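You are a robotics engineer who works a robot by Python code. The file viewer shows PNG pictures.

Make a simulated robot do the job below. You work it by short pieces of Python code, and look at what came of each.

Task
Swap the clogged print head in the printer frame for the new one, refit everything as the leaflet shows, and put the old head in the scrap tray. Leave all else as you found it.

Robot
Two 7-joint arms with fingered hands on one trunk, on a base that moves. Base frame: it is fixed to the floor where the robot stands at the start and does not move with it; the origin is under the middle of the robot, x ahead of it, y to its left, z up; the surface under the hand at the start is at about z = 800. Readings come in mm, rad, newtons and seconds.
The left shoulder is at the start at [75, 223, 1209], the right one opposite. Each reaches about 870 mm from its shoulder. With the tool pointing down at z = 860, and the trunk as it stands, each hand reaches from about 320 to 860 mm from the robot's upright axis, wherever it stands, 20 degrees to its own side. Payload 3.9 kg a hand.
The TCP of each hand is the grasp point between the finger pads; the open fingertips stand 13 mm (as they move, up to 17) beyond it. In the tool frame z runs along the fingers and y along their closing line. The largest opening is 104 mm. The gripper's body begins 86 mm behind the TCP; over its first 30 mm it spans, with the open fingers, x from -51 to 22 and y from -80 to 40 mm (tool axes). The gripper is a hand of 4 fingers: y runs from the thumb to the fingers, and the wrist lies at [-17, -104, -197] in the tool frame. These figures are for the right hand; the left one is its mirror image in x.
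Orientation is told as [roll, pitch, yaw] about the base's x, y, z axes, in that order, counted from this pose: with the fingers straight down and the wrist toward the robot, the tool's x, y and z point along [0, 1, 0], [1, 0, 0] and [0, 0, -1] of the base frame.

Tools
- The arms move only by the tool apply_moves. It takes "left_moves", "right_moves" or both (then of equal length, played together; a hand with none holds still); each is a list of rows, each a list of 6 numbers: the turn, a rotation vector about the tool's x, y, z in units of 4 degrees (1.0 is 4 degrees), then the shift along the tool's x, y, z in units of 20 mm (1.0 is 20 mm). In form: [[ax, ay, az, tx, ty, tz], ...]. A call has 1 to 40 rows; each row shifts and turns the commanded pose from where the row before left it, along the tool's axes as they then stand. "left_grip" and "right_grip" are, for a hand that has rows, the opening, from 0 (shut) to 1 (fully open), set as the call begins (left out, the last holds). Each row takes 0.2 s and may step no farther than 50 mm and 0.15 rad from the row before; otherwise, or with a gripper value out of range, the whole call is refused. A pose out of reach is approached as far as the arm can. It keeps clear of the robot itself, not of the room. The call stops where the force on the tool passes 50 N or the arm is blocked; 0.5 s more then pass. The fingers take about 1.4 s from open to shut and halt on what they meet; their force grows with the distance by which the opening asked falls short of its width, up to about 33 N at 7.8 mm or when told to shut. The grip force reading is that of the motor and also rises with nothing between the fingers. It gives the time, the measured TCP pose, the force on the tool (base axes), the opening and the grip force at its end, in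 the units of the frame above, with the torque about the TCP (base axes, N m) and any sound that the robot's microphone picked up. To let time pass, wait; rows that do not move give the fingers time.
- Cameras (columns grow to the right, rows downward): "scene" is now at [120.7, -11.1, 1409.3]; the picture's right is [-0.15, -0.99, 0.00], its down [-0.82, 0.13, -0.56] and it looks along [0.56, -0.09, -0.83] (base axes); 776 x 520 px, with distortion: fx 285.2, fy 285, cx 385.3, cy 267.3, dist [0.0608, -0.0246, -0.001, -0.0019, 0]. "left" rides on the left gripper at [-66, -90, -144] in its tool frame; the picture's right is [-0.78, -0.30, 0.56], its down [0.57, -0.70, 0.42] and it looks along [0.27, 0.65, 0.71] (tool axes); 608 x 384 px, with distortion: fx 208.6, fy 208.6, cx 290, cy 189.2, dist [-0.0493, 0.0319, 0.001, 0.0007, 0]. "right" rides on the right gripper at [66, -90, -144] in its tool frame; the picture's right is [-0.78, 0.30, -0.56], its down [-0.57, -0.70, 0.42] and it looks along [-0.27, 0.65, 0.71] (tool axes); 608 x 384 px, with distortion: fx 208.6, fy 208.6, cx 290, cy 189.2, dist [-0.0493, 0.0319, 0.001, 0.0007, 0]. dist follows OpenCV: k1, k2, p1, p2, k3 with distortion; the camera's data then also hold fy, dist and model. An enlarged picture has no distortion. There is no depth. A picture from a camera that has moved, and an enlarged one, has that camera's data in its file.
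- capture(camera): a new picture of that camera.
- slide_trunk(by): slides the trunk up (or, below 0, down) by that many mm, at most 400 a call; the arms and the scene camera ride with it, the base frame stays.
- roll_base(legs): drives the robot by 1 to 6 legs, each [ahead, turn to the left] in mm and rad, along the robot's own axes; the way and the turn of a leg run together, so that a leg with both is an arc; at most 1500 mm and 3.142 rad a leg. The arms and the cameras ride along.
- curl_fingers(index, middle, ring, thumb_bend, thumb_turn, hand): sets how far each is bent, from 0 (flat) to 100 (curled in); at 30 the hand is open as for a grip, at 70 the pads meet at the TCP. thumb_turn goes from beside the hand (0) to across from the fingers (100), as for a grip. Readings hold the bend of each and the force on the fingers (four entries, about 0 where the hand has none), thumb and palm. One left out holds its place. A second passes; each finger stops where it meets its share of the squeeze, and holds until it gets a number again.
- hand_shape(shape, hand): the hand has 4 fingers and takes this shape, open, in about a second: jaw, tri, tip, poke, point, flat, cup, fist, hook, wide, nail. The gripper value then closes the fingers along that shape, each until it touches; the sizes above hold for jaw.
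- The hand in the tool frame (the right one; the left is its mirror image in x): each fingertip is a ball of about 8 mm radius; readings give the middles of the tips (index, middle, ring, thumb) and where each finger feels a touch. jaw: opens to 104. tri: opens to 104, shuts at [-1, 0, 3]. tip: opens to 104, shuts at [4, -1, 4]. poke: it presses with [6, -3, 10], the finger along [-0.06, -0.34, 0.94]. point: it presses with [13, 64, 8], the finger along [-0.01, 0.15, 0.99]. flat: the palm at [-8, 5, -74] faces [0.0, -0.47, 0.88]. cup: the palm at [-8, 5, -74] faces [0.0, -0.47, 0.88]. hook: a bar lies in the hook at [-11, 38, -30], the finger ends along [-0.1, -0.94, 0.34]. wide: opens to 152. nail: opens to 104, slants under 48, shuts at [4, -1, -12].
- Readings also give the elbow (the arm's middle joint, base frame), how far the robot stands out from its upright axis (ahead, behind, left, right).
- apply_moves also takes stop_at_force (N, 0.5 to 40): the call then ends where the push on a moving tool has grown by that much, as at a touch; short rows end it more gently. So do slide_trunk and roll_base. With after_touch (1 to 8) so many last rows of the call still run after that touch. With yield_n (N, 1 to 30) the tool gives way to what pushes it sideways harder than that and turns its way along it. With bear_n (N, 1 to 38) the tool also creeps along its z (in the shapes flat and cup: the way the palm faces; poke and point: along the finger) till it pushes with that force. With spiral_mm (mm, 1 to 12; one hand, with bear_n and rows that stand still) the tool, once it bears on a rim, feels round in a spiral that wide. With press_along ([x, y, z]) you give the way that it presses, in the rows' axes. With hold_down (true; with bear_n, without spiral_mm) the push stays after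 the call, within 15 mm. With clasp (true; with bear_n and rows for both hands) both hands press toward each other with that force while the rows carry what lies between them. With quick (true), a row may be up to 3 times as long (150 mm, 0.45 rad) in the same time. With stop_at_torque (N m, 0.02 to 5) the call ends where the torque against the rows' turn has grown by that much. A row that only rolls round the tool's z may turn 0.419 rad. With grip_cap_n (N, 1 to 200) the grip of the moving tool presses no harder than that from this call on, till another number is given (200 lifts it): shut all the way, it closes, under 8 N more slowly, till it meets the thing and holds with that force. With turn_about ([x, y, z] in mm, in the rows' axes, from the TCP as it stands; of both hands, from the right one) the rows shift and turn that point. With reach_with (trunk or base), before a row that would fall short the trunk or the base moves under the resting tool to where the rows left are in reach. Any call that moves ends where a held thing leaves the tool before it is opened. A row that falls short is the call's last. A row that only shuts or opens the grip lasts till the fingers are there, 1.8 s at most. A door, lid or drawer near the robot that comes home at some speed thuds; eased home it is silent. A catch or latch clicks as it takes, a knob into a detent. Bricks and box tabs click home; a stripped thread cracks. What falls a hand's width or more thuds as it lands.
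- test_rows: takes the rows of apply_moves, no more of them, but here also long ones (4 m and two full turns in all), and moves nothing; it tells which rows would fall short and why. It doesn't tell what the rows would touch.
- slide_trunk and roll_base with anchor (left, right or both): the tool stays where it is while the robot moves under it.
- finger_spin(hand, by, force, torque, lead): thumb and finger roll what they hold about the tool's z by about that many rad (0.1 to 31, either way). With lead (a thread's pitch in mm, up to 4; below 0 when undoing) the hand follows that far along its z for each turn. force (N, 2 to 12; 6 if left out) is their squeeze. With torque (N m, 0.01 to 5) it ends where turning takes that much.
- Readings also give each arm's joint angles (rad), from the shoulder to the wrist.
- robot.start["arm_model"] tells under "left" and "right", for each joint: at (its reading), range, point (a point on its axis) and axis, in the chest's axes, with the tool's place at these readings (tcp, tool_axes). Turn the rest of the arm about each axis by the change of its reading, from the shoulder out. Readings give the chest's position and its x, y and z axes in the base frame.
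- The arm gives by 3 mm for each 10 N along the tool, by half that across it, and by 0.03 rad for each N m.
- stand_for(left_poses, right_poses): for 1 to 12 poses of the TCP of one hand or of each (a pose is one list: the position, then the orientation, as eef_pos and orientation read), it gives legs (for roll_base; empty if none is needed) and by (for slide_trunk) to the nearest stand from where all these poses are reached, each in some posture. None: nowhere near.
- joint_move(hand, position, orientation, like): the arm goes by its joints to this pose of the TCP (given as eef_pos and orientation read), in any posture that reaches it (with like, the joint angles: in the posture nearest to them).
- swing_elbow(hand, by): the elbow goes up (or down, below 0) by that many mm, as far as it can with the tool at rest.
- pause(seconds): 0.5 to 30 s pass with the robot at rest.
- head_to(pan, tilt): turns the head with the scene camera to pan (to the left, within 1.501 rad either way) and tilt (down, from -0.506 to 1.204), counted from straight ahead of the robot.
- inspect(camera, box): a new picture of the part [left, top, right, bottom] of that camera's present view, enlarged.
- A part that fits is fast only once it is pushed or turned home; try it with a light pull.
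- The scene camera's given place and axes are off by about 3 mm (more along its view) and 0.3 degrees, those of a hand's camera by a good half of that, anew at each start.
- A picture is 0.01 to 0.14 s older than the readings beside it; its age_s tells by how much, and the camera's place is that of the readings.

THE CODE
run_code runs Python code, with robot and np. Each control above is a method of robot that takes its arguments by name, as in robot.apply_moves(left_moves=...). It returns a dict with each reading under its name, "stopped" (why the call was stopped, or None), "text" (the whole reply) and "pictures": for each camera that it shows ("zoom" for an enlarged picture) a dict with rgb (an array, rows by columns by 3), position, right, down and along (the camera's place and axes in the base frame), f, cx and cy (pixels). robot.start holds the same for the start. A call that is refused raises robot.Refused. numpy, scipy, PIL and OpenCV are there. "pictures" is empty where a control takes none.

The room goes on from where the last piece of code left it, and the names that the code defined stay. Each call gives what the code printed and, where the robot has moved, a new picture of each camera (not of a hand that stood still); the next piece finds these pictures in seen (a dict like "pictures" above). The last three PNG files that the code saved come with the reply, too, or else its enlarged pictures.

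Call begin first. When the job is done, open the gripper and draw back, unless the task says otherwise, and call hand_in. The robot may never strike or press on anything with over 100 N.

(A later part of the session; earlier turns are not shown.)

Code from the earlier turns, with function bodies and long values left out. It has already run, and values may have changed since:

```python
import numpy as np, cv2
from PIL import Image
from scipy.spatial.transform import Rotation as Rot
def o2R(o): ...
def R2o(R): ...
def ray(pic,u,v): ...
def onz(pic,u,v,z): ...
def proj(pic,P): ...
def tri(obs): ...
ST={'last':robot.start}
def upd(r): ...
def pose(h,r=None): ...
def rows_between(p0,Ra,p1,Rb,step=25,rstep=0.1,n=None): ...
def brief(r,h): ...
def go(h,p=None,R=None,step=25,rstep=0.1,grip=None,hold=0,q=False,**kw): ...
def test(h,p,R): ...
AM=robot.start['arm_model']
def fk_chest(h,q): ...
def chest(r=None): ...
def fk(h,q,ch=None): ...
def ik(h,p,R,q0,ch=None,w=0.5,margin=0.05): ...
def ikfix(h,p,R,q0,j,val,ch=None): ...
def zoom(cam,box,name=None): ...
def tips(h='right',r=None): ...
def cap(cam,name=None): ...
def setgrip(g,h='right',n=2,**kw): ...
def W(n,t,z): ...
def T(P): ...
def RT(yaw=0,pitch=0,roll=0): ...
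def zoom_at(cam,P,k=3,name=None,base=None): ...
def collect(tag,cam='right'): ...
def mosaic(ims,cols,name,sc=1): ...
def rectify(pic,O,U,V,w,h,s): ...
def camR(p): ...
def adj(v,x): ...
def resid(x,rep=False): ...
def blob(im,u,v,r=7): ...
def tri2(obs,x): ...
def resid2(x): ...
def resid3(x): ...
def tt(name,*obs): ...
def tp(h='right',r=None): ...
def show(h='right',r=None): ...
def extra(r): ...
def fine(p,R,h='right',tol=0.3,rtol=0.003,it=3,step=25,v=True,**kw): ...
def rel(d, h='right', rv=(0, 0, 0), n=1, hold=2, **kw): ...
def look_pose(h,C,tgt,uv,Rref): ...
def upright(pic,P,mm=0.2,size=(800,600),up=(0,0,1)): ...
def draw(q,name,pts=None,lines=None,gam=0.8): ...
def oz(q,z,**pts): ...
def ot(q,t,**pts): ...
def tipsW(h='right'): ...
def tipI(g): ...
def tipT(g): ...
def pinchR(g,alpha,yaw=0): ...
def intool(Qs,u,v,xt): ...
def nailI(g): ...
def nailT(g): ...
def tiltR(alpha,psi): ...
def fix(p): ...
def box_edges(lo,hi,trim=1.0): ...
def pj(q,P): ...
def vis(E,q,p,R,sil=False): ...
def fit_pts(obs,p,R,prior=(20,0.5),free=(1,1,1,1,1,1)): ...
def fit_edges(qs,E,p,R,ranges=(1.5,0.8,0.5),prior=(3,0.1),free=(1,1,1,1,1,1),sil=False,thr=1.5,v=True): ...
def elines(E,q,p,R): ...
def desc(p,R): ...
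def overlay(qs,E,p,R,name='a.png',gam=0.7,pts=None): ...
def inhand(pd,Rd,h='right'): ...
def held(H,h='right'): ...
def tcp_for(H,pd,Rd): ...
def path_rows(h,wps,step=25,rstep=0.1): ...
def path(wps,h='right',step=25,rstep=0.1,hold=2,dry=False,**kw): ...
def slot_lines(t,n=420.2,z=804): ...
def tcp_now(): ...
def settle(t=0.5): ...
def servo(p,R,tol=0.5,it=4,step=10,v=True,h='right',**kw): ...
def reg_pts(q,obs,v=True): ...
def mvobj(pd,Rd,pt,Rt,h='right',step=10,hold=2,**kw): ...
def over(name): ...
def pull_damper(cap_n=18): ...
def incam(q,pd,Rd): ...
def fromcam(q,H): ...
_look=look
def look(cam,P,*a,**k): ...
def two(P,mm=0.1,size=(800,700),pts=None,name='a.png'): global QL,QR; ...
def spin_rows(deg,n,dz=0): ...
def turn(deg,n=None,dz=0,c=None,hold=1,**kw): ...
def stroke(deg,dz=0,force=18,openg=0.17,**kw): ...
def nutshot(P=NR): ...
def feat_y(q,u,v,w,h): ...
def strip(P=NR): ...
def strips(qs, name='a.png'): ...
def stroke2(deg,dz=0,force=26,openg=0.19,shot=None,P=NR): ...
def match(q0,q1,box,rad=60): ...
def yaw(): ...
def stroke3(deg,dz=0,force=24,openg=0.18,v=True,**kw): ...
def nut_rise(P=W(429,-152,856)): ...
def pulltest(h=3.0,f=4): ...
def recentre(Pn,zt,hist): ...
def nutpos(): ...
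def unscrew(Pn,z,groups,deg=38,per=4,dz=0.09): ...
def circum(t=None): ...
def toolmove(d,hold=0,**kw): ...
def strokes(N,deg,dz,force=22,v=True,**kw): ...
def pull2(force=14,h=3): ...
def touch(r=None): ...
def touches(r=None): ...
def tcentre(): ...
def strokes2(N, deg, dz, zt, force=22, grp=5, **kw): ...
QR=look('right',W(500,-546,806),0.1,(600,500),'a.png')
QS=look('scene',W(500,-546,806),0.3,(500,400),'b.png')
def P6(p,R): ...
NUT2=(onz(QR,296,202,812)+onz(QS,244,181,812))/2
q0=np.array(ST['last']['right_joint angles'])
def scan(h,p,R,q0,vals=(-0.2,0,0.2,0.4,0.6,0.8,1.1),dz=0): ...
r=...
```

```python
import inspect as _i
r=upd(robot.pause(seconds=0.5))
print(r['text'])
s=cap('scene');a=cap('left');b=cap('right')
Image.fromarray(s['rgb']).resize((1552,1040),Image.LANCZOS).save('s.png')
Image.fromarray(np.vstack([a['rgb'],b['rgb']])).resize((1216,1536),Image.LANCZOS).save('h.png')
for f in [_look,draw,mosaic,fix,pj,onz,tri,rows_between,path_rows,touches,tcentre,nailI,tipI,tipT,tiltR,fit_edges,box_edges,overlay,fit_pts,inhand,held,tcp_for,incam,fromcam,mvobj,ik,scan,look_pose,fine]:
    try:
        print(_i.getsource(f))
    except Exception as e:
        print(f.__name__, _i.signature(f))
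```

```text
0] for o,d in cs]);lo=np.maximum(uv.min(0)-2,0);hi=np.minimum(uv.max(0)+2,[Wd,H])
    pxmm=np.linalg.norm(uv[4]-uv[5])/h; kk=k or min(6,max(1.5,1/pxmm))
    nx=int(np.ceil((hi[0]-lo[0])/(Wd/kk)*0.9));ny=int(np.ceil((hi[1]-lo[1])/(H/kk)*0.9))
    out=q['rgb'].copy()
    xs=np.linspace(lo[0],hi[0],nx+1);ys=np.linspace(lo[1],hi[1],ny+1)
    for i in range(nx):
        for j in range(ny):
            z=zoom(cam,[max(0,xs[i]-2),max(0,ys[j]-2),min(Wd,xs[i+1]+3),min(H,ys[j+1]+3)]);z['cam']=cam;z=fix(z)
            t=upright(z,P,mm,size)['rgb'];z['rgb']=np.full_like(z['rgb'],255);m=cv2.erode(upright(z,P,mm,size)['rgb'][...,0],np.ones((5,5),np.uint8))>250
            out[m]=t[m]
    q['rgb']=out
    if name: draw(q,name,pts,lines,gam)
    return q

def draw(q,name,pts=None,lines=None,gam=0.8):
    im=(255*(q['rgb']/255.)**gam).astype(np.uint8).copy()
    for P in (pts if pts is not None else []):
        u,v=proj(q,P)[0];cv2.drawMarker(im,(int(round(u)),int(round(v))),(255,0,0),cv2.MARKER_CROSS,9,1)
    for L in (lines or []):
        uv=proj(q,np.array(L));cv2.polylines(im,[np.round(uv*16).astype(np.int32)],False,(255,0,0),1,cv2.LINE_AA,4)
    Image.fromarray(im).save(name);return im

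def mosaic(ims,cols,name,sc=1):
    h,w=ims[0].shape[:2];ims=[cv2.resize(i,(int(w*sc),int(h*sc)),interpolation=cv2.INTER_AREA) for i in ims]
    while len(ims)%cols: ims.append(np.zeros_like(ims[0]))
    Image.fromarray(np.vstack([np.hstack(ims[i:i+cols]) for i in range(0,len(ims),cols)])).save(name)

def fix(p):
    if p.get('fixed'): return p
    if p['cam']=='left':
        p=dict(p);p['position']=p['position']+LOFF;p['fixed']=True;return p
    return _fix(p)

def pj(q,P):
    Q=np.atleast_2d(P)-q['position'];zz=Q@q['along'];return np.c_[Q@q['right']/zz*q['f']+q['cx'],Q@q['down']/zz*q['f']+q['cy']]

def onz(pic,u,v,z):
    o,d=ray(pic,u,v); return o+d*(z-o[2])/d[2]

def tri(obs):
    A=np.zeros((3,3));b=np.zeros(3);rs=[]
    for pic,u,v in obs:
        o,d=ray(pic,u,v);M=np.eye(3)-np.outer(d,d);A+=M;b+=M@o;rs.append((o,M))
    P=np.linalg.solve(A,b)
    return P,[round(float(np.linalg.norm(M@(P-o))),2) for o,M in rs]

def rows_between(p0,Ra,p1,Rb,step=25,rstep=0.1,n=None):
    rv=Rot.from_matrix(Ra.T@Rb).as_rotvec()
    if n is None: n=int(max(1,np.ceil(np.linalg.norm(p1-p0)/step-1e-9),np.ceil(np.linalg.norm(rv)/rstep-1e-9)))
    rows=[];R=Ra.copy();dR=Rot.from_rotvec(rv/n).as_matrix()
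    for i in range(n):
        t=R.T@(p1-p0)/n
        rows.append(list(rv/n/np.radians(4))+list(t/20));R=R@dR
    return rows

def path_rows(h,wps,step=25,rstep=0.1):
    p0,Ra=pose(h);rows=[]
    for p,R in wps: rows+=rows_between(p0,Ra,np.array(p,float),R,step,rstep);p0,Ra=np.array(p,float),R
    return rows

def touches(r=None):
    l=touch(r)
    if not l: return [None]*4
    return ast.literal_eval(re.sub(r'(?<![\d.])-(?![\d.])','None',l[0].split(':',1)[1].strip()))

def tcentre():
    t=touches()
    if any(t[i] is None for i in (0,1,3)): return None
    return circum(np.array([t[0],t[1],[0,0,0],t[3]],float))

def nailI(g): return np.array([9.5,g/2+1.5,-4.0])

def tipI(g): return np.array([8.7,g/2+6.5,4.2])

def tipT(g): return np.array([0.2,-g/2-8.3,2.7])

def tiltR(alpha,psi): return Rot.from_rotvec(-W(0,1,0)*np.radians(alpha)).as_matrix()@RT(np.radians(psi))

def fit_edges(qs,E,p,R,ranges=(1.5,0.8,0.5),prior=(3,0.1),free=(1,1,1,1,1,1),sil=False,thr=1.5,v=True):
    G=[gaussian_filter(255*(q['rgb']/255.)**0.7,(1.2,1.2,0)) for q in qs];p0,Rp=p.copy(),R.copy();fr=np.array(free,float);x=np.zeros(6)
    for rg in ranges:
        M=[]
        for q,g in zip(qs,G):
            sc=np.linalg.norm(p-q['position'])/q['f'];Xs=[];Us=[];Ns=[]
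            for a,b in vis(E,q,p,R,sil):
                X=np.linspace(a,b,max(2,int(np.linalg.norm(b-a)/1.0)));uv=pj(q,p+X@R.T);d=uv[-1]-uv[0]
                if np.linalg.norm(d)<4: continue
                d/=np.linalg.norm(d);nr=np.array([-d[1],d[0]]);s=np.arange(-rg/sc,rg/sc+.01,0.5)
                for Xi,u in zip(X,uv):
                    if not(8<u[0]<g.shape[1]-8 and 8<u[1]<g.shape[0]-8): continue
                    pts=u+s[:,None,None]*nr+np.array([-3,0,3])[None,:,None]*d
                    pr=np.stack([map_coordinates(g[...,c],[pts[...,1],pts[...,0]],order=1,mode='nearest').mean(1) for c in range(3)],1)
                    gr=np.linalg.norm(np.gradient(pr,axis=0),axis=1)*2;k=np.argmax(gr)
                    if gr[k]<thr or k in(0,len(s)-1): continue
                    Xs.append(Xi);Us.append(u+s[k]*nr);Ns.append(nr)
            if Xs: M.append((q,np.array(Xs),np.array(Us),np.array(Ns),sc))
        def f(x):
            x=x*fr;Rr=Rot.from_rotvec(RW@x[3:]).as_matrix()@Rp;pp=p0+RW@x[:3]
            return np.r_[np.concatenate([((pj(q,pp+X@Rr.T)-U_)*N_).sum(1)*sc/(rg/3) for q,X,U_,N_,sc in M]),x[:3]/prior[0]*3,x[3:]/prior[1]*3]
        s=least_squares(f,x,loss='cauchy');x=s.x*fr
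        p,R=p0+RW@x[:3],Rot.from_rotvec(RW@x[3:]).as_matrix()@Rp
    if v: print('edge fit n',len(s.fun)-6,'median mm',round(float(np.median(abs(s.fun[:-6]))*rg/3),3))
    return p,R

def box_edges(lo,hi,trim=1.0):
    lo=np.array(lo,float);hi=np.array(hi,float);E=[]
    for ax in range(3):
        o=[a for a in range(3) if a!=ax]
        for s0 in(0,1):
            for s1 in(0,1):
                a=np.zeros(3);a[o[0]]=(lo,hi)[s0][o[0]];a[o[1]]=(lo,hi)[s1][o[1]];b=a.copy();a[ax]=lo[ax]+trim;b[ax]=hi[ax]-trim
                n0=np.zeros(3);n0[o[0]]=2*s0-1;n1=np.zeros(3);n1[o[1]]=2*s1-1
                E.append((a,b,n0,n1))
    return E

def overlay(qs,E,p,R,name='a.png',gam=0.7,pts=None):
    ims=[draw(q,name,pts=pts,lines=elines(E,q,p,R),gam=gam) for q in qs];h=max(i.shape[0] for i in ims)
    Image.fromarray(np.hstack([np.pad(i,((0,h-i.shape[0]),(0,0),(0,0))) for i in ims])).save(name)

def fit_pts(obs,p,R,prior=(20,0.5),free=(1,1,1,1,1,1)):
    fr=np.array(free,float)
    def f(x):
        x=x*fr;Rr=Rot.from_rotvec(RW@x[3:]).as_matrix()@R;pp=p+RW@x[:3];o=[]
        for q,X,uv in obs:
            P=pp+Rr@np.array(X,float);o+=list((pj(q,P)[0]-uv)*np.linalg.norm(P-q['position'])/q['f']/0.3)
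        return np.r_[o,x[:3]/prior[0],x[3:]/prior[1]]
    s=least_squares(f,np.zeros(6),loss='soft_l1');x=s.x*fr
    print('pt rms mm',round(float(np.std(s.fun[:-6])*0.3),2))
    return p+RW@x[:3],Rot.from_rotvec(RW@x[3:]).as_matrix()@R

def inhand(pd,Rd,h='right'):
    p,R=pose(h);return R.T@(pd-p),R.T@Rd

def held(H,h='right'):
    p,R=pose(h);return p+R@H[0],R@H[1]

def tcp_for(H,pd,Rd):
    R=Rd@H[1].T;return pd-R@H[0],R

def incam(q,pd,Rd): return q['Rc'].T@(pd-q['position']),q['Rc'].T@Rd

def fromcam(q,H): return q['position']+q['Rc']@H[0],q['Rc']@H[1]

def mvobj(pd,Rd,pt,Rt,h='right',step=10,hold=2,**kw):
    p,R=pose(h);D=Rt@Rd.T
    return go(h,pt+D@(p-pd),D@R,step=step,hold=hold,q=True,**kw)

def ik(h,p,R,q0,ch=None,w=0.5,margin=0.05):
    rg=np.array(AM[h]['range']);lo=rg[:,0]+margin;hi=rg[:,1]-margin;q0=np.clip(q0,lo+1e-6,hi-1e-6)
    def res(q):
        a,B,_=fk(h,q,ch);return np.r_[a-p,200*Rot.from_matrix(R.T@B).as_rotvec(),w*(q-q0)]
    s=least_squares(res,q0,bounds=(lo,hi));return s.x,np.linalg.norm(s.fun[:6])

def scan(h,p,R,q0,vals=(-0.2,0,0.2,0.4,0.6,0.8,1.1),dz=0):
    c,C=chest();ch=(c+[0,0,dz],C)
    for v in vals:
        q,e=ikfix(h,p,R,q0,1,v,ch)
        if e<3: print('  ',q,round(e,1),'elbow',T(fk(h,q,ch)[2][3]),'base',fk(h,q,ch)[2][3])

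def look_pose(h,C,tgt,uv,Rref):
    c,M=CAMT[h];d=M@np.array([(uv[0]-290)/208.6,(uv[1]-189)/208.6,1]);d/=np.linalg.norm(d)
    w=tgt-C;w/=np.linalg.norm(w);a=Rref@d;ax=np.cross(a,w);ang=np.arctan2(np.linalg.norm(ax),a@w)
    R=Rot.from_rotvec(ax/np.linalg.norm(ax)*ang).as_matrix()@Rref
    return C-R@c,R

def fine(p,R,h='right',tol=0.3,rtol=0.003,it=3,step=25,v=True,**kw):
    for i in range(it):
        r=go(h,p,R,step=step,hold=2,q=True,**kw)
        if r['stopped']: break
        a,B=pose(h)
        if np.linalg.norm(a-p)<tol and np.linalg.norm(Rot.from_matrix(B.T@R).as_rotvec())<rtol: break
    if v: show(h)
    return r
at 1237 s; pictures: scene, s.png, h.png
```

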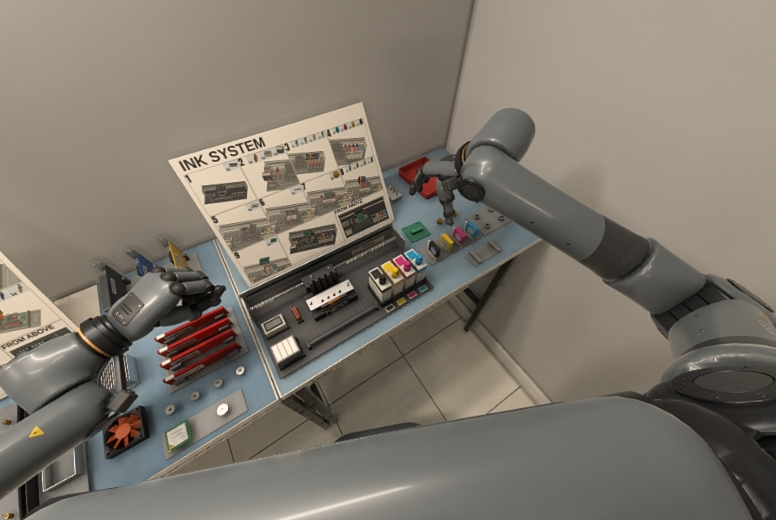

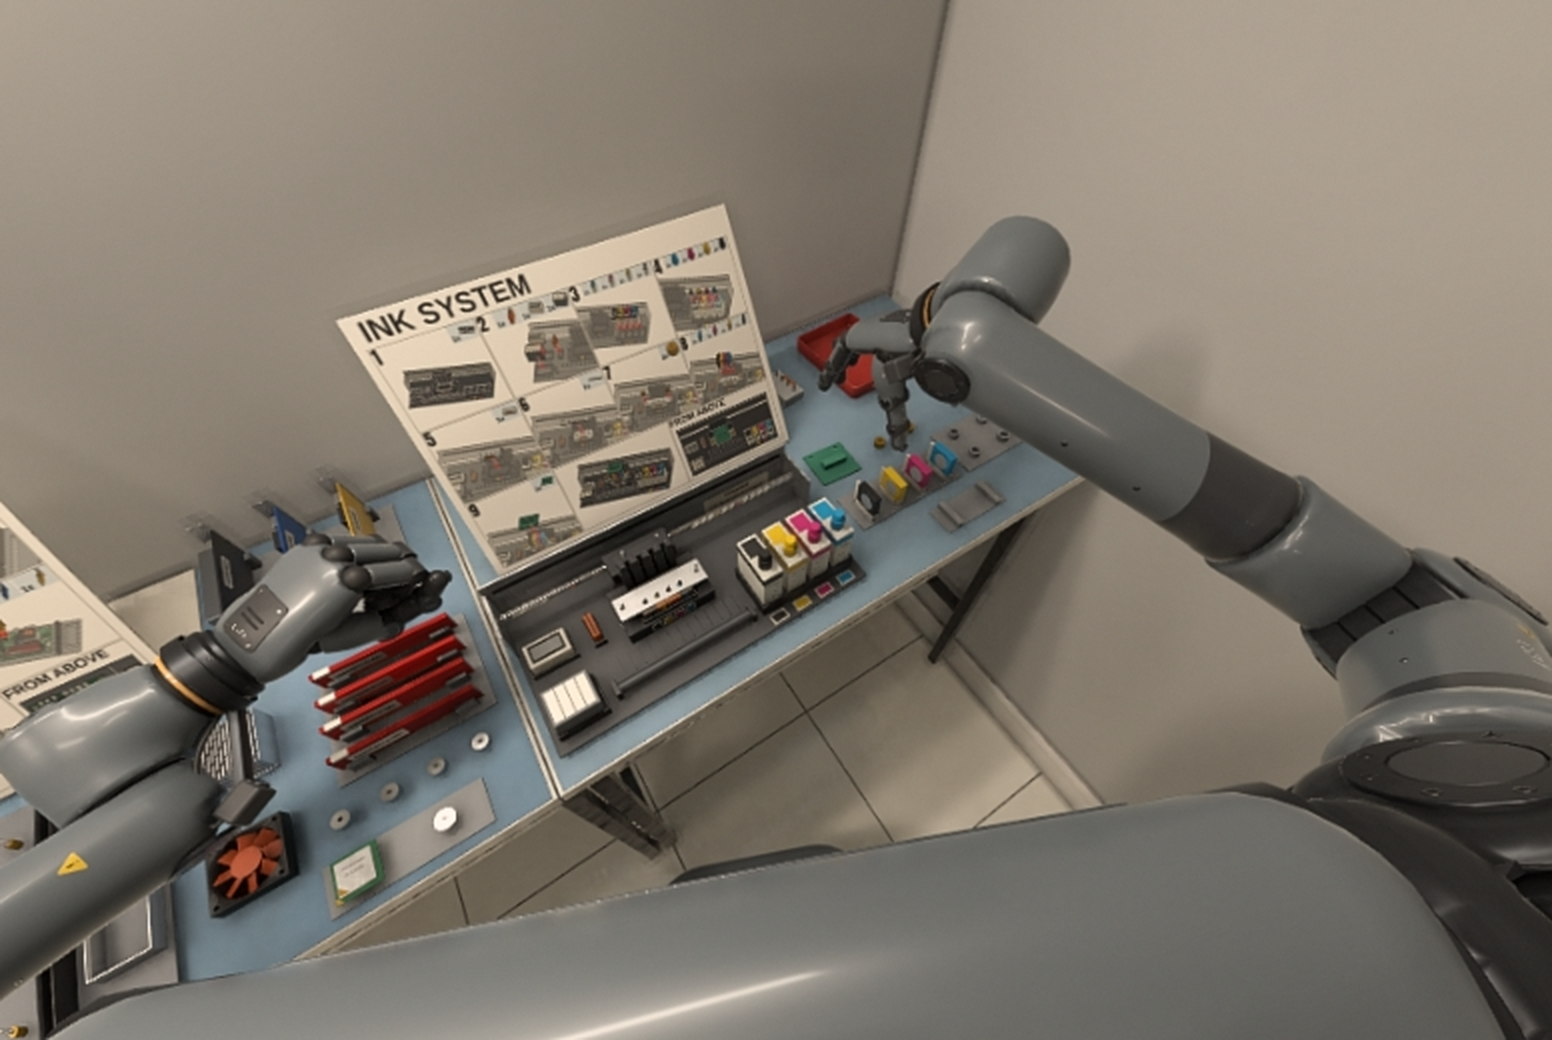

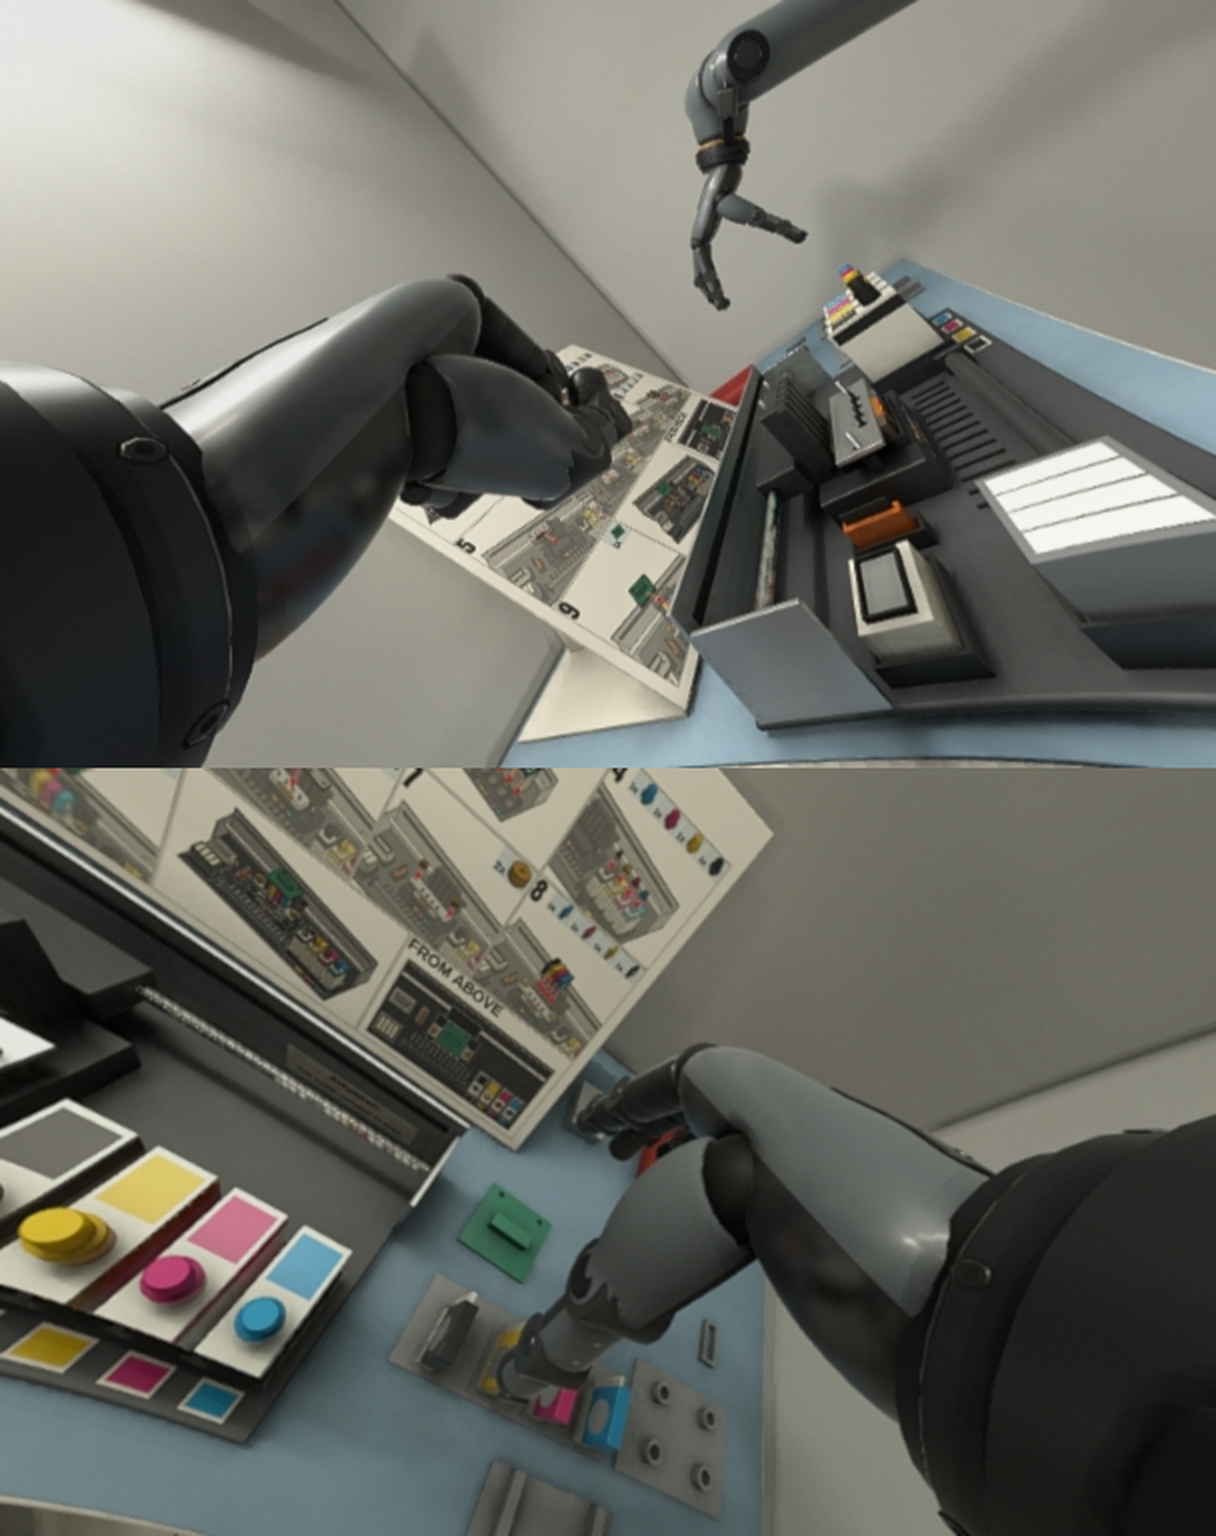

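```python
print(ST['last']['text'])
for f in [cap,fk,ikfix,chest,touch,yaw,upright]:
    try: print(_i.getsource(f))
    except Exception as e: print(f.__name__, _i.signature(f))
print(np.round(np.array(AM['right']['range']),2))
path([(W(440,-250,960),RT(np.radians(45))),(W(431.4,-118,930),RT(np.radians(90)))],dry=True)
```

```text
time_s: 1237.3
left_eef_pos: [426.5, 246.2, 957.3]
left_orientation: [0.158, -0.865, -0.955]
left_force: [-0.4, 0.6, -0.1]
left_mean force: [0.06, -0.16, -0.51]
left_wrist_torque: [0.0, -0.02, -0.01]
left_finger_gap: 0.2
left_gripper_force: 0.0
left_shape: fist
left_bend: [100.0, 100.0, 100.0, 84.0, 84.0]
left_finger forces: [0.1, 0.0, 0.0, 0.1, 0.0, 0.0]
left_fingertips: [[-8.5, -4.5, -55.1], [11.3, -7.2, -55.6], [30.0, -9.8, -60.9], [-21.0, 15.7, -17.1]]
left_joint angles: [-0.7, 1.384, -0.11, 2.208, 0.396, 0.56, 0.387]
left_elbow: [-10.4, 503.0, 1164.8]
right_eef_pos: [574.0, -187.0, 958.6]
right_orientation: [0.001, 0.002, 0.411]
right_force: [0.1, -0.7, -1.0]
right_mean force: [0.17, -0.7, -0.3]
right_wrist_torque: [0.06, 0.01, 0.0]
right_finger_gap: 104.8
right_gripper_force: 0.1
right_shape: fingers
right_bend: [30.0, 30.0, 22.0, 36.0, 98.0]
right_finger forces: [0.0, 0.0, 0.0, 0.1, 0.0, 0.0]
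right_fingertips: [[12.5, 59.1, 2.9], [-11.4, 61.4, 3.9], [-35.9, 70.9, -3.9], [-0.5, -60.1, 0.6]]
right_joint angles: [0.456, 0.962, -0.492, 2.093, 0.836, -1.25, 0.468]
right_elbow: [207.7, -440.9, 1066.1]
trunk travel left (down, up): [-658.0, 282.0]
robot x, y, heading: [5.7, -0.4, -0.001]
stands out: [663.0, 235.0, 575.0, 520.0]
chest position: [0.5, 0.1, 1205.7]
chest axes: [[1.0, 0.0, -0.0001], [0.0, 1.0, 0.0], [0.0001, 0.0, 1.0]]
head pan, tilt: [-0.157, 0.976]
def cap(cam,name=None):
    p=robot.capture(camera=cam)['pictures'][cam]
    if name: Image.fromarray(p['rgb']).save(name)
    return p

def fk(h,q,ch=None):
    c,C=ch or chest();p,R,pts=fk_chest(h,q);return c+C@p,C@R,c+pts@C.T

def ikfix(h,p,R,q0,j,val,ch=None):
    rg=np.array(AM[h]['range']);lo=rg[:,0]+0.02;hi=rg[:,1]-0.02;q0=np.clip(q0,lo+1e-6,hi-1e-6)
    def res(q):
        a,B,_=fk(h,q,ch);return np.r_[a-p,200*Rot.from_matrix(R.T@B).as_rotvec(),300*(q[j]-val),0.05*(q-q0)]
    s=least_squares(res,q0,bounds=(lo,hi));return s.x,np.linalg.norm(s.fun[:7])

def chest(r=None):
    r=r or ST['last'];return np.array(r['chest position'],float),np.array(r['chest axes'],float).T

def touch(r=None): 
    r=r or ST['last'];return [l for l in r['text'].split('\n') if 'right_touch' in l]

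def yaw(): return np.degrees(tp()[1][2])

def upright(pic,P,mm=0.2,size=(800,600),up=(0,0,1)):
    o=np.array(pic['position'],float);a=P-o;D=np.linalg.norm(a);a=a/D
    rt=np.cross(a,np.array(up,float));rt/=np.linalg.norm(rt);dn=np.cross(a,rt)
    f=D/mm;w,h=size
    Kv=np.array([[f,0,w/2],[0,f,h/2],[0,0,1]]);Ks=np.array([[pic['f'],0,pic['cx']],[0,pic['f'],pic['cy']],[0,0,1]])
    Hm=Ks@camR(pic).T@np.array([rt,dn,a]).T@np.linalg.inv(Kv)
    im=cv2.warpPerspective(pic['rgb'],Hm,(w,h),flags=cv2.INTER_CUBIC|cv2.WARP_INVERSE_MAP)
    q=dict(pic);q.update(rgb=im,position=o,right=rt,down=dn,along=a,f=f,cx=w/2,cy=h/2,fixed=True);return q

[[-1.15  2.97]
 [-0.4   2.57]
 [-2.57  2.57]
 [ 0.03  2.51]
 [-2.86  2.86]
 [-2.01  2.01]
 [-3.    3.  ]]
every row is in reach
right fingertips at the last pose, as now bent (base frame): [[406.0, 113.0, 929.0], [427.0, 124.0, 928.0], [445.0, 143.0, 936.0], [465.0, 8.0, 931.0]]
at 1237 s; pictures: scene
```

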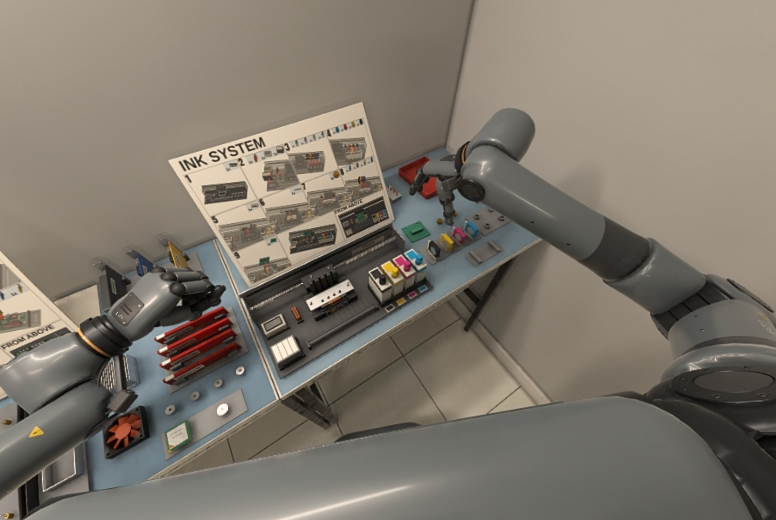

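```python
r=path([(W(440,-250,960),RT(np.radians(45))),(W(431.4,-118,925),RT(np.radians(90)))])
r=upd(robot.curl_fingers(index=22,middle=22,ring=15,thumb_bend=22,hand='right'))
print(r['right_bend'],r['right_finger_gap'],r['right_fingertips'],r['right_joint angles'],r['right_elbow'])
print(T(tipsW()) if False else [T(x) for x in tipsW()])
two(W(431.4,-118,860),mm=0.25,size=(800,700))
```

```text
right ntz [ 430.05 -117.89  925.  ] ori [-0.002, 0.001, 1.57] F [-1.3   0.02 -0.9 ] Tq [0.   0.   0.02] gap 100.9 gf 0.1 ff [0.1, 0.1, 0.0, 0.1, 0.0, 0.0] stop None | right joints allow a turn about the tool's z of: [2.269, -2.618]
[32.0, 24.0, 17.0, 28.0, 98.0] 107.3 [[11.7, 55.4, 3.6], [-11.3, 68.8, 1.4], [-35.9, 76.9, -5.4], [0.1, -64.6, -1.5]] [0.843, 0.548, -0.86, 1.902, 1.477, -1.381, -0.71] [310.1, -319.4, 1056.6]
[array([418.68, -62.32, 921.22]), array([441.72, -48.98, 923.45]), array([466.32, -40.94, 930.29]), array([ 429.94, -182.35,  926.46])]
at 1243 s; pictures: scene, right, a.png
```

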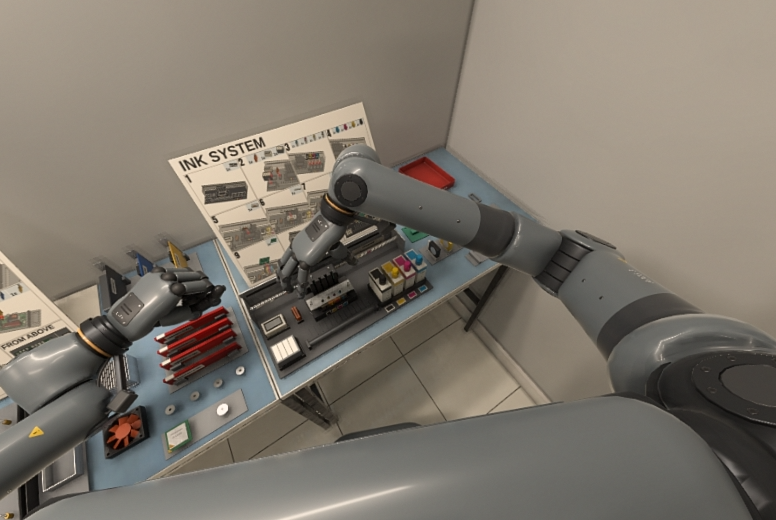

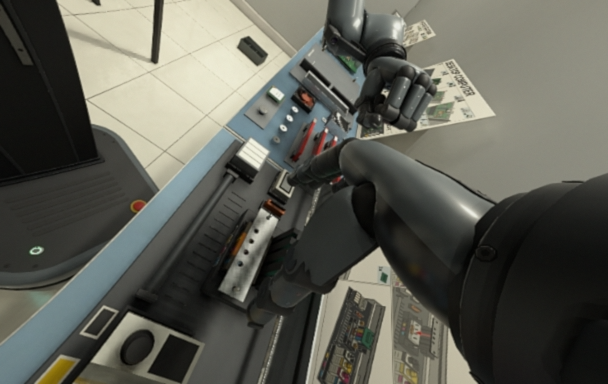

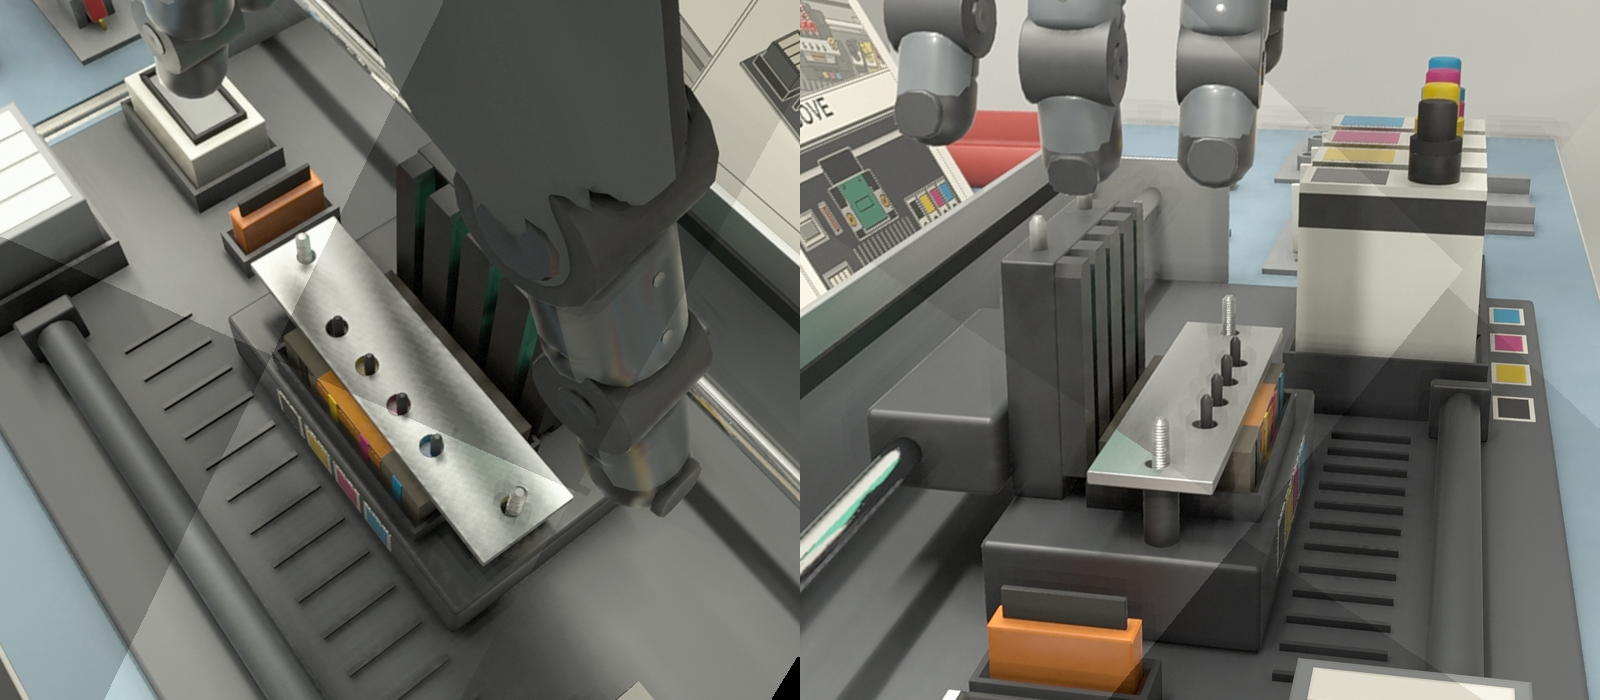

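```python
def cf(**k):
    r=upd(robot.curl_fingers(hand='right',**k))
    print(r['right_bend'],'gap',r['right_finger_gap'],r['right_fingertips'],'ff',r['right_finger forces'],'gf',r['right_gripper_force'],'|',extra(r),touch(r));return r
r=upd(robot.pause(seconds=1));print(r['right_bend'],r['right_fingertips'])
cf(index=22,middle=22,ring=15,thumb_bend=22)
r=upd(robot.pause(seconds=1));print(r['right_bend'],r['right_fingertips'])
```

```text
[32.0, 22.0, 15.0, 22.0, 97.0] [[11.7, 55.4, 3.6], [-11.1, 72.7, 1.3], [-37.1, 80.0, -8.9], [-0.5, -66.0, -1.3]]
[32.0, 22.0, 15.0, 21.0, 97.0] gap 108.3 [[11.7, 55.4, 3.6], [-11.1, 72.7, 1.3], [-37.1, 80.0, -8.9], [-0.5, -66.0, -1.3]] ff [0.0, 0.1, 0.0, 0.1, 0.1, 0.0] gf 0.1 |  []
[32.0, 22.0, 15.0, 22.0, 98.0] [[11.7, 55.4, 3.6], [-11.1, 72.7, 1.3], [-37.1, 80.0, -8.9], [0.6, -65.0, -0.6]]
at 1245 s; pictures: scene
```

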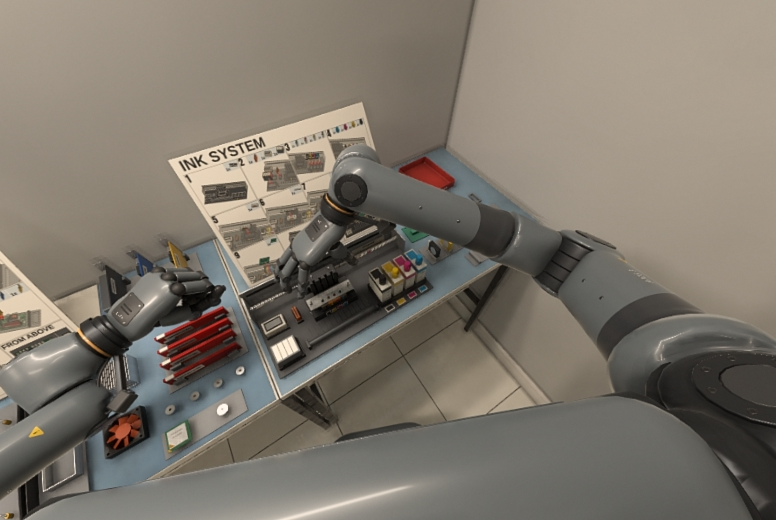

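```python
r=upd(robot.apply_moves(right_moves=[[0]*6]*2,grip_cap_n=12));print(r['right_shape'],r['right_bend'],r['right_fingertips'])
cf(index=22,middle=22,ring=15,thumb_bend=22)
r=upd(robot.pause(seconds=1));print(r['right_bend'],r['right_fingertips'])
```

```text
fingers [27.0, 22.0, 15.0, 21.0, 97.0] [[12.0, 62.3, 0.4], [-11.1, 72.7, 1.3], [-37.1, 80.0, -8.9], [0.1, -65.8, -1.2]]
[23.0, 22.0, 15.0, 20.0, 97.0] gap 120.8 [[13.4, 68.0, -1.9], [-11.1, 72.7, 1.3], [-37.1, 80.0, -8.9], [0.3, -67.1, -0.7]] ff [0.0, 0.1, 0.0, 0.1, 0.0, 0.0] gf 0.0 |  []
[23.0, 22.0, 15.0, 19.0, 97.0] [[13.4, 70.5, -1.7], [-11.1, 72.7, 1.3], [-37.1, 80.0, -8.9], [0.3, -67.1, -0.7]]
at 1249 s; pictures: scene, right
```

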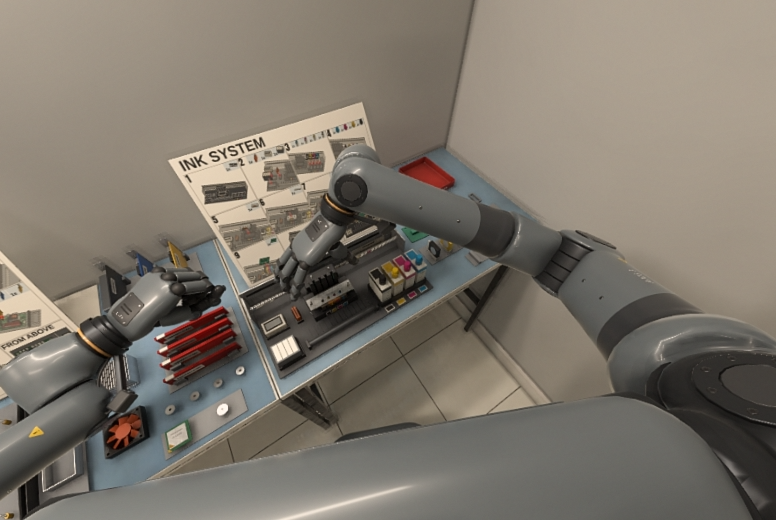

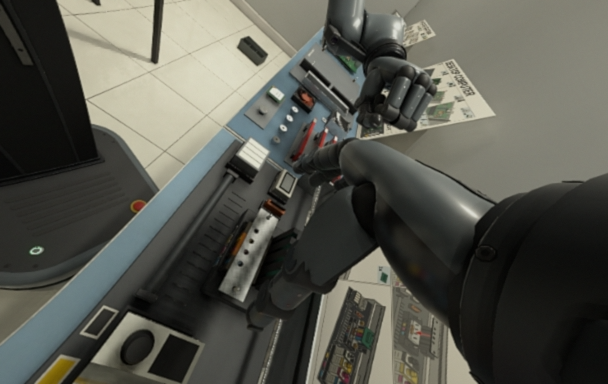

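```python
cf(index=30,middle=30,ring=15,thumb_bend=30)
r=upd(robot.pause(seconds=0.7));print(r['right_bend'],r['right_finger_gap'],r['right_fingertips'])
cf(index=33,middle=33,ring=15,thumb_bend=33)
r=upd(robot.pause(seconds=0.7));print(r['right_bend'],r['right_finger_gap'],r['right_fingertips'])
cf(index=25,middle=26,ring=15,thumb_bend=24)
r=upd(robot.pause(seconds=0.7));print(r['right_bend'],r['right_finger_gap'],r['right_fingertips'])
```

```text
[30.0, 30.0, 15.0, 35.0, 97.0] gap 105.2 [[11.4, 59.8, 2.1], [-10.7, 60.2, 3.5], [-37.1, 80.0, -8.9], [-0.8, -59.8, 0.9]] ff [0.1, 0.1, 0.0, 0.1, 0.1, 0.1] gf 0.1 |  []
[32.0, 30.0, 15.0, 25.0, 97.0] 102.4 [[11.5, 57.5, 4.1], [-10.7, 60.2, 3.5], [-37.1, 80.0, -8.9], [-0.8, -59.8, 0.9]]
[33.0, 33.0, 15.0, 37.0, 98.0] gap 96.3 [[11.7, 55.9, 4.2], [-11.0, 55.4, 3.9], [-37.1, 80.0, -8.9], [0.9, -54.9, 2.0]] ff [0.0, 0.1, 0.1, 0.1, 0.1, 0.0] gf 0.0 |  []
[33.0, 33.0, 15.0, 34.0, 98.0] 97.8 [[11.7, 55.9, 4.2], [-11.0, 55.4, 3.9], [-37.1, 80.0, -8.9], [-0.2, -57.3, 1.8]]
[27.0, 26.0, 15.0, 20.0, 98.0] gap 113.8 [[12.7, 63.0, 0.8], [-10.9, 65.7, 3.1], [-37.1, 80.0, -8.9], [-1.3, -64.7, -1.3]] ff [0.1, 0.1, 0.1, 0.0, 0.1, 0.1] gf 0.0 |  []
[26.0, 26.0, 15.0, 19.0, 98.0] 113.7 [[12.7, 63.0, 0.8], [-10.9, 65.7, 3.1], [-37.1, 80.0, -8.9], [-1.3, -64.7, -1.3]]
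at 1254 s; pictures: scene, right
```

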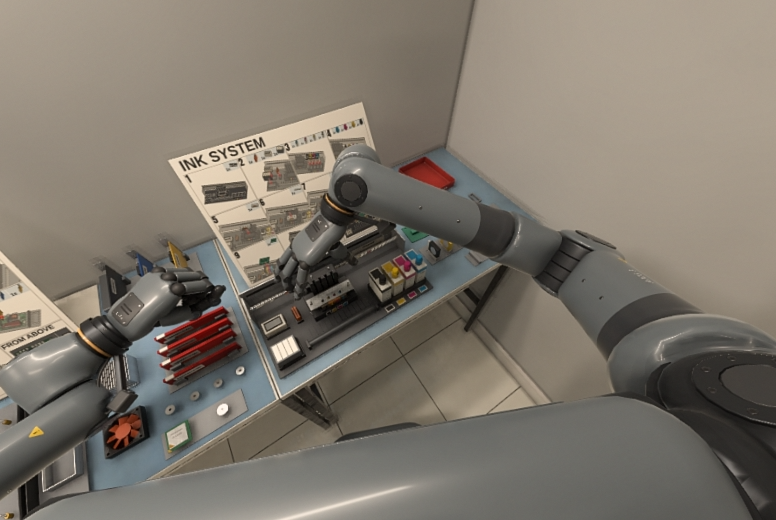

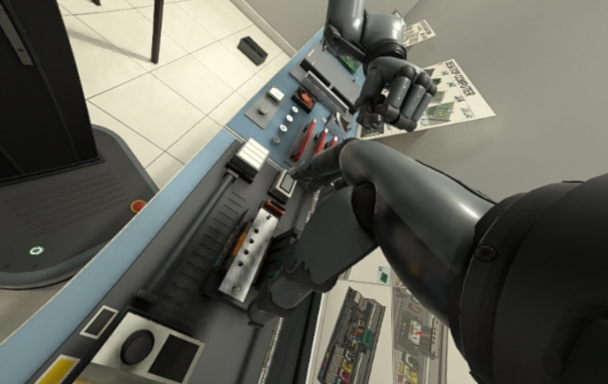

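```python
def rotT(rv): return Rot.from_rotvec(W(*np.radians(rv))).as_matrix()
Rpl=rotT([1.0,-1.5,0])@RT(np.radians(90))
r=go('right',W(431.9,-118.3,865),Rpl,step=12,hold=2,q=True,stop_at_force=4);show()
print([T(x) for x in tipsW()])
two(W(431.4,-118,852),mm=0.17,size=(800,800),pts=list(tipsW()))
```

```text
right ntz [ 430.15 -118.92  865.7 ] ori [-0.019, -0.019, 1.578] F [ 0.83 -0.36  0.9 ] Tq [ 0.    0.01 -0.03] gap 115.0 gf 0.0 ff [0.1, 0.0, 0.1, 0.0, 0.0, 0.1] stop None | right joints allow a turn about the tool's z of: [2.618, -2.618]
[array([416.89, -54.71, 866.48]), array([440.63, -53.1 , 864.06]), array([466.5 , -38.85, 876.82]), array([ 431.89, -183.62,  865.79])]
at 1257 s; pictures: scene, right, a.png
```

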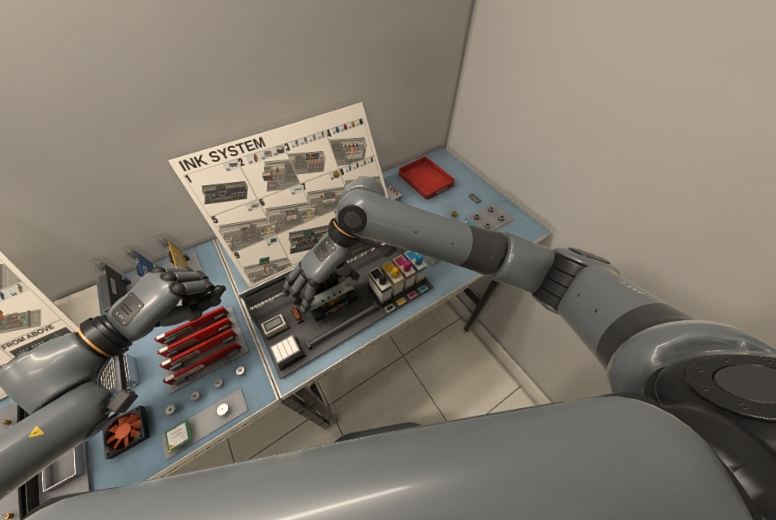

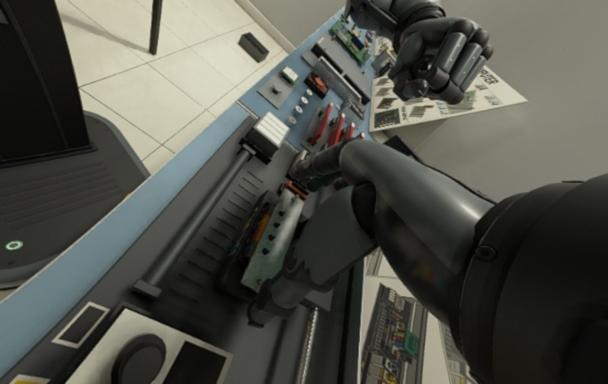

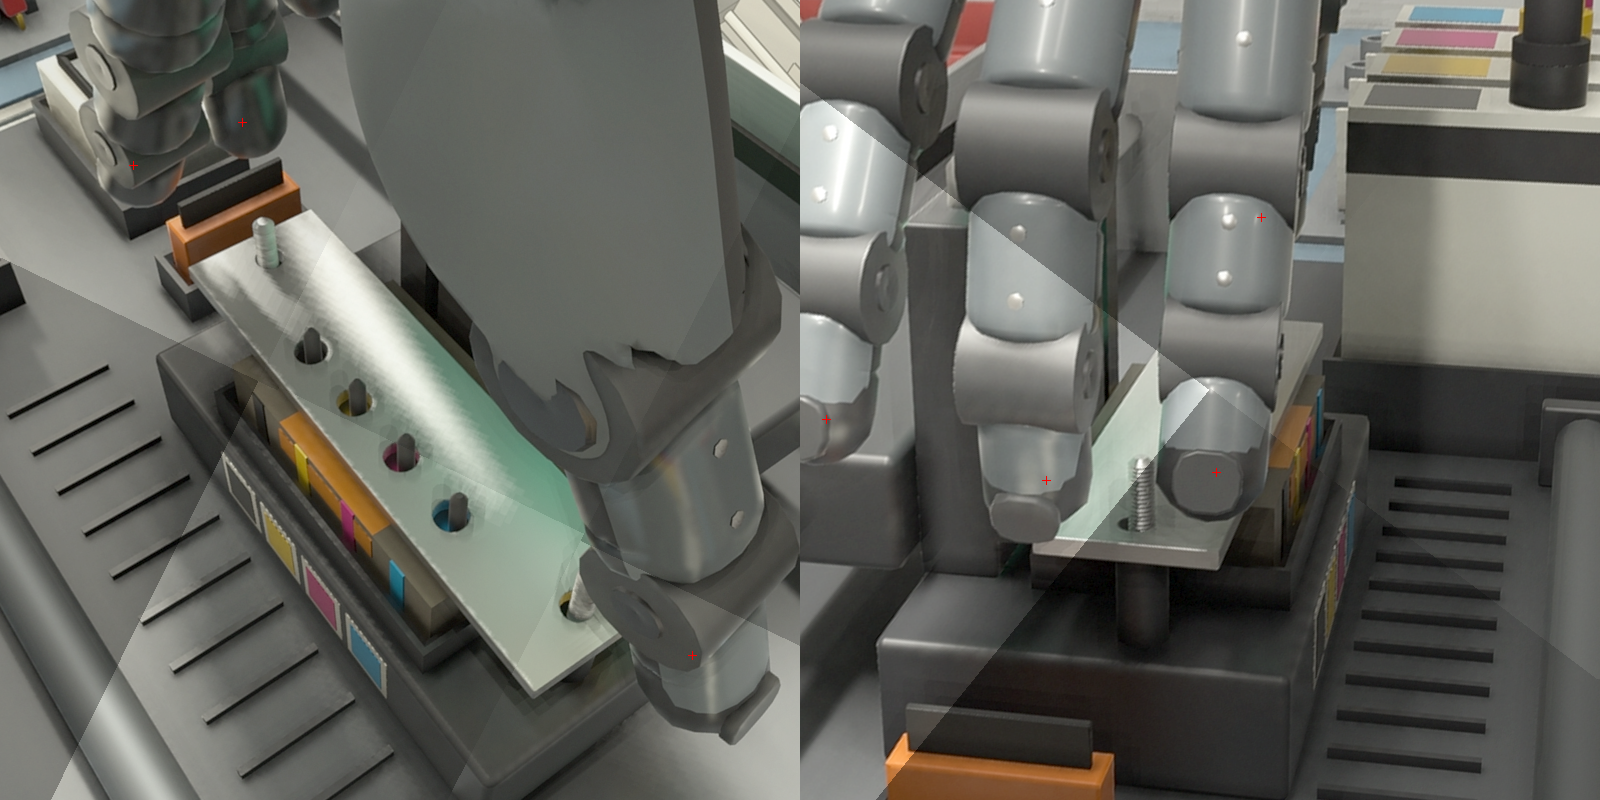

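```python
r=rel((1.7,0.3,-15.8),n=4,hold=2,stop_at_force=3);show()
print([T(x) for x in tipsW()])
two(W(431.4,-118,848),mm=0.17,size=(800,800),pts=list(tipsW()))
```

```text
right ntz [ 433.48 -117.53  849.7 ] ori [-0.023, -0.019, 1.576] F [ 0.08  0.18 -0.5 ] Tq [ 0.01  0.01 -0.01] gap 115.1 gf 0.1 ff [0.1, 0.0, 0.0, 0.0, 0.1, 0.0] stop None | right joints allow a turn about the tool's z of: [2.443, -2.618]
[array([419.94, -52.3 , 850.54]), array([444.1 , -51.73, 848.1 ]), array([469.95, -37.54, 860.97]), array([ 435.08, -182.24,  849.8 ])]
at 1259 s; pictures: scene, right, a.png
```

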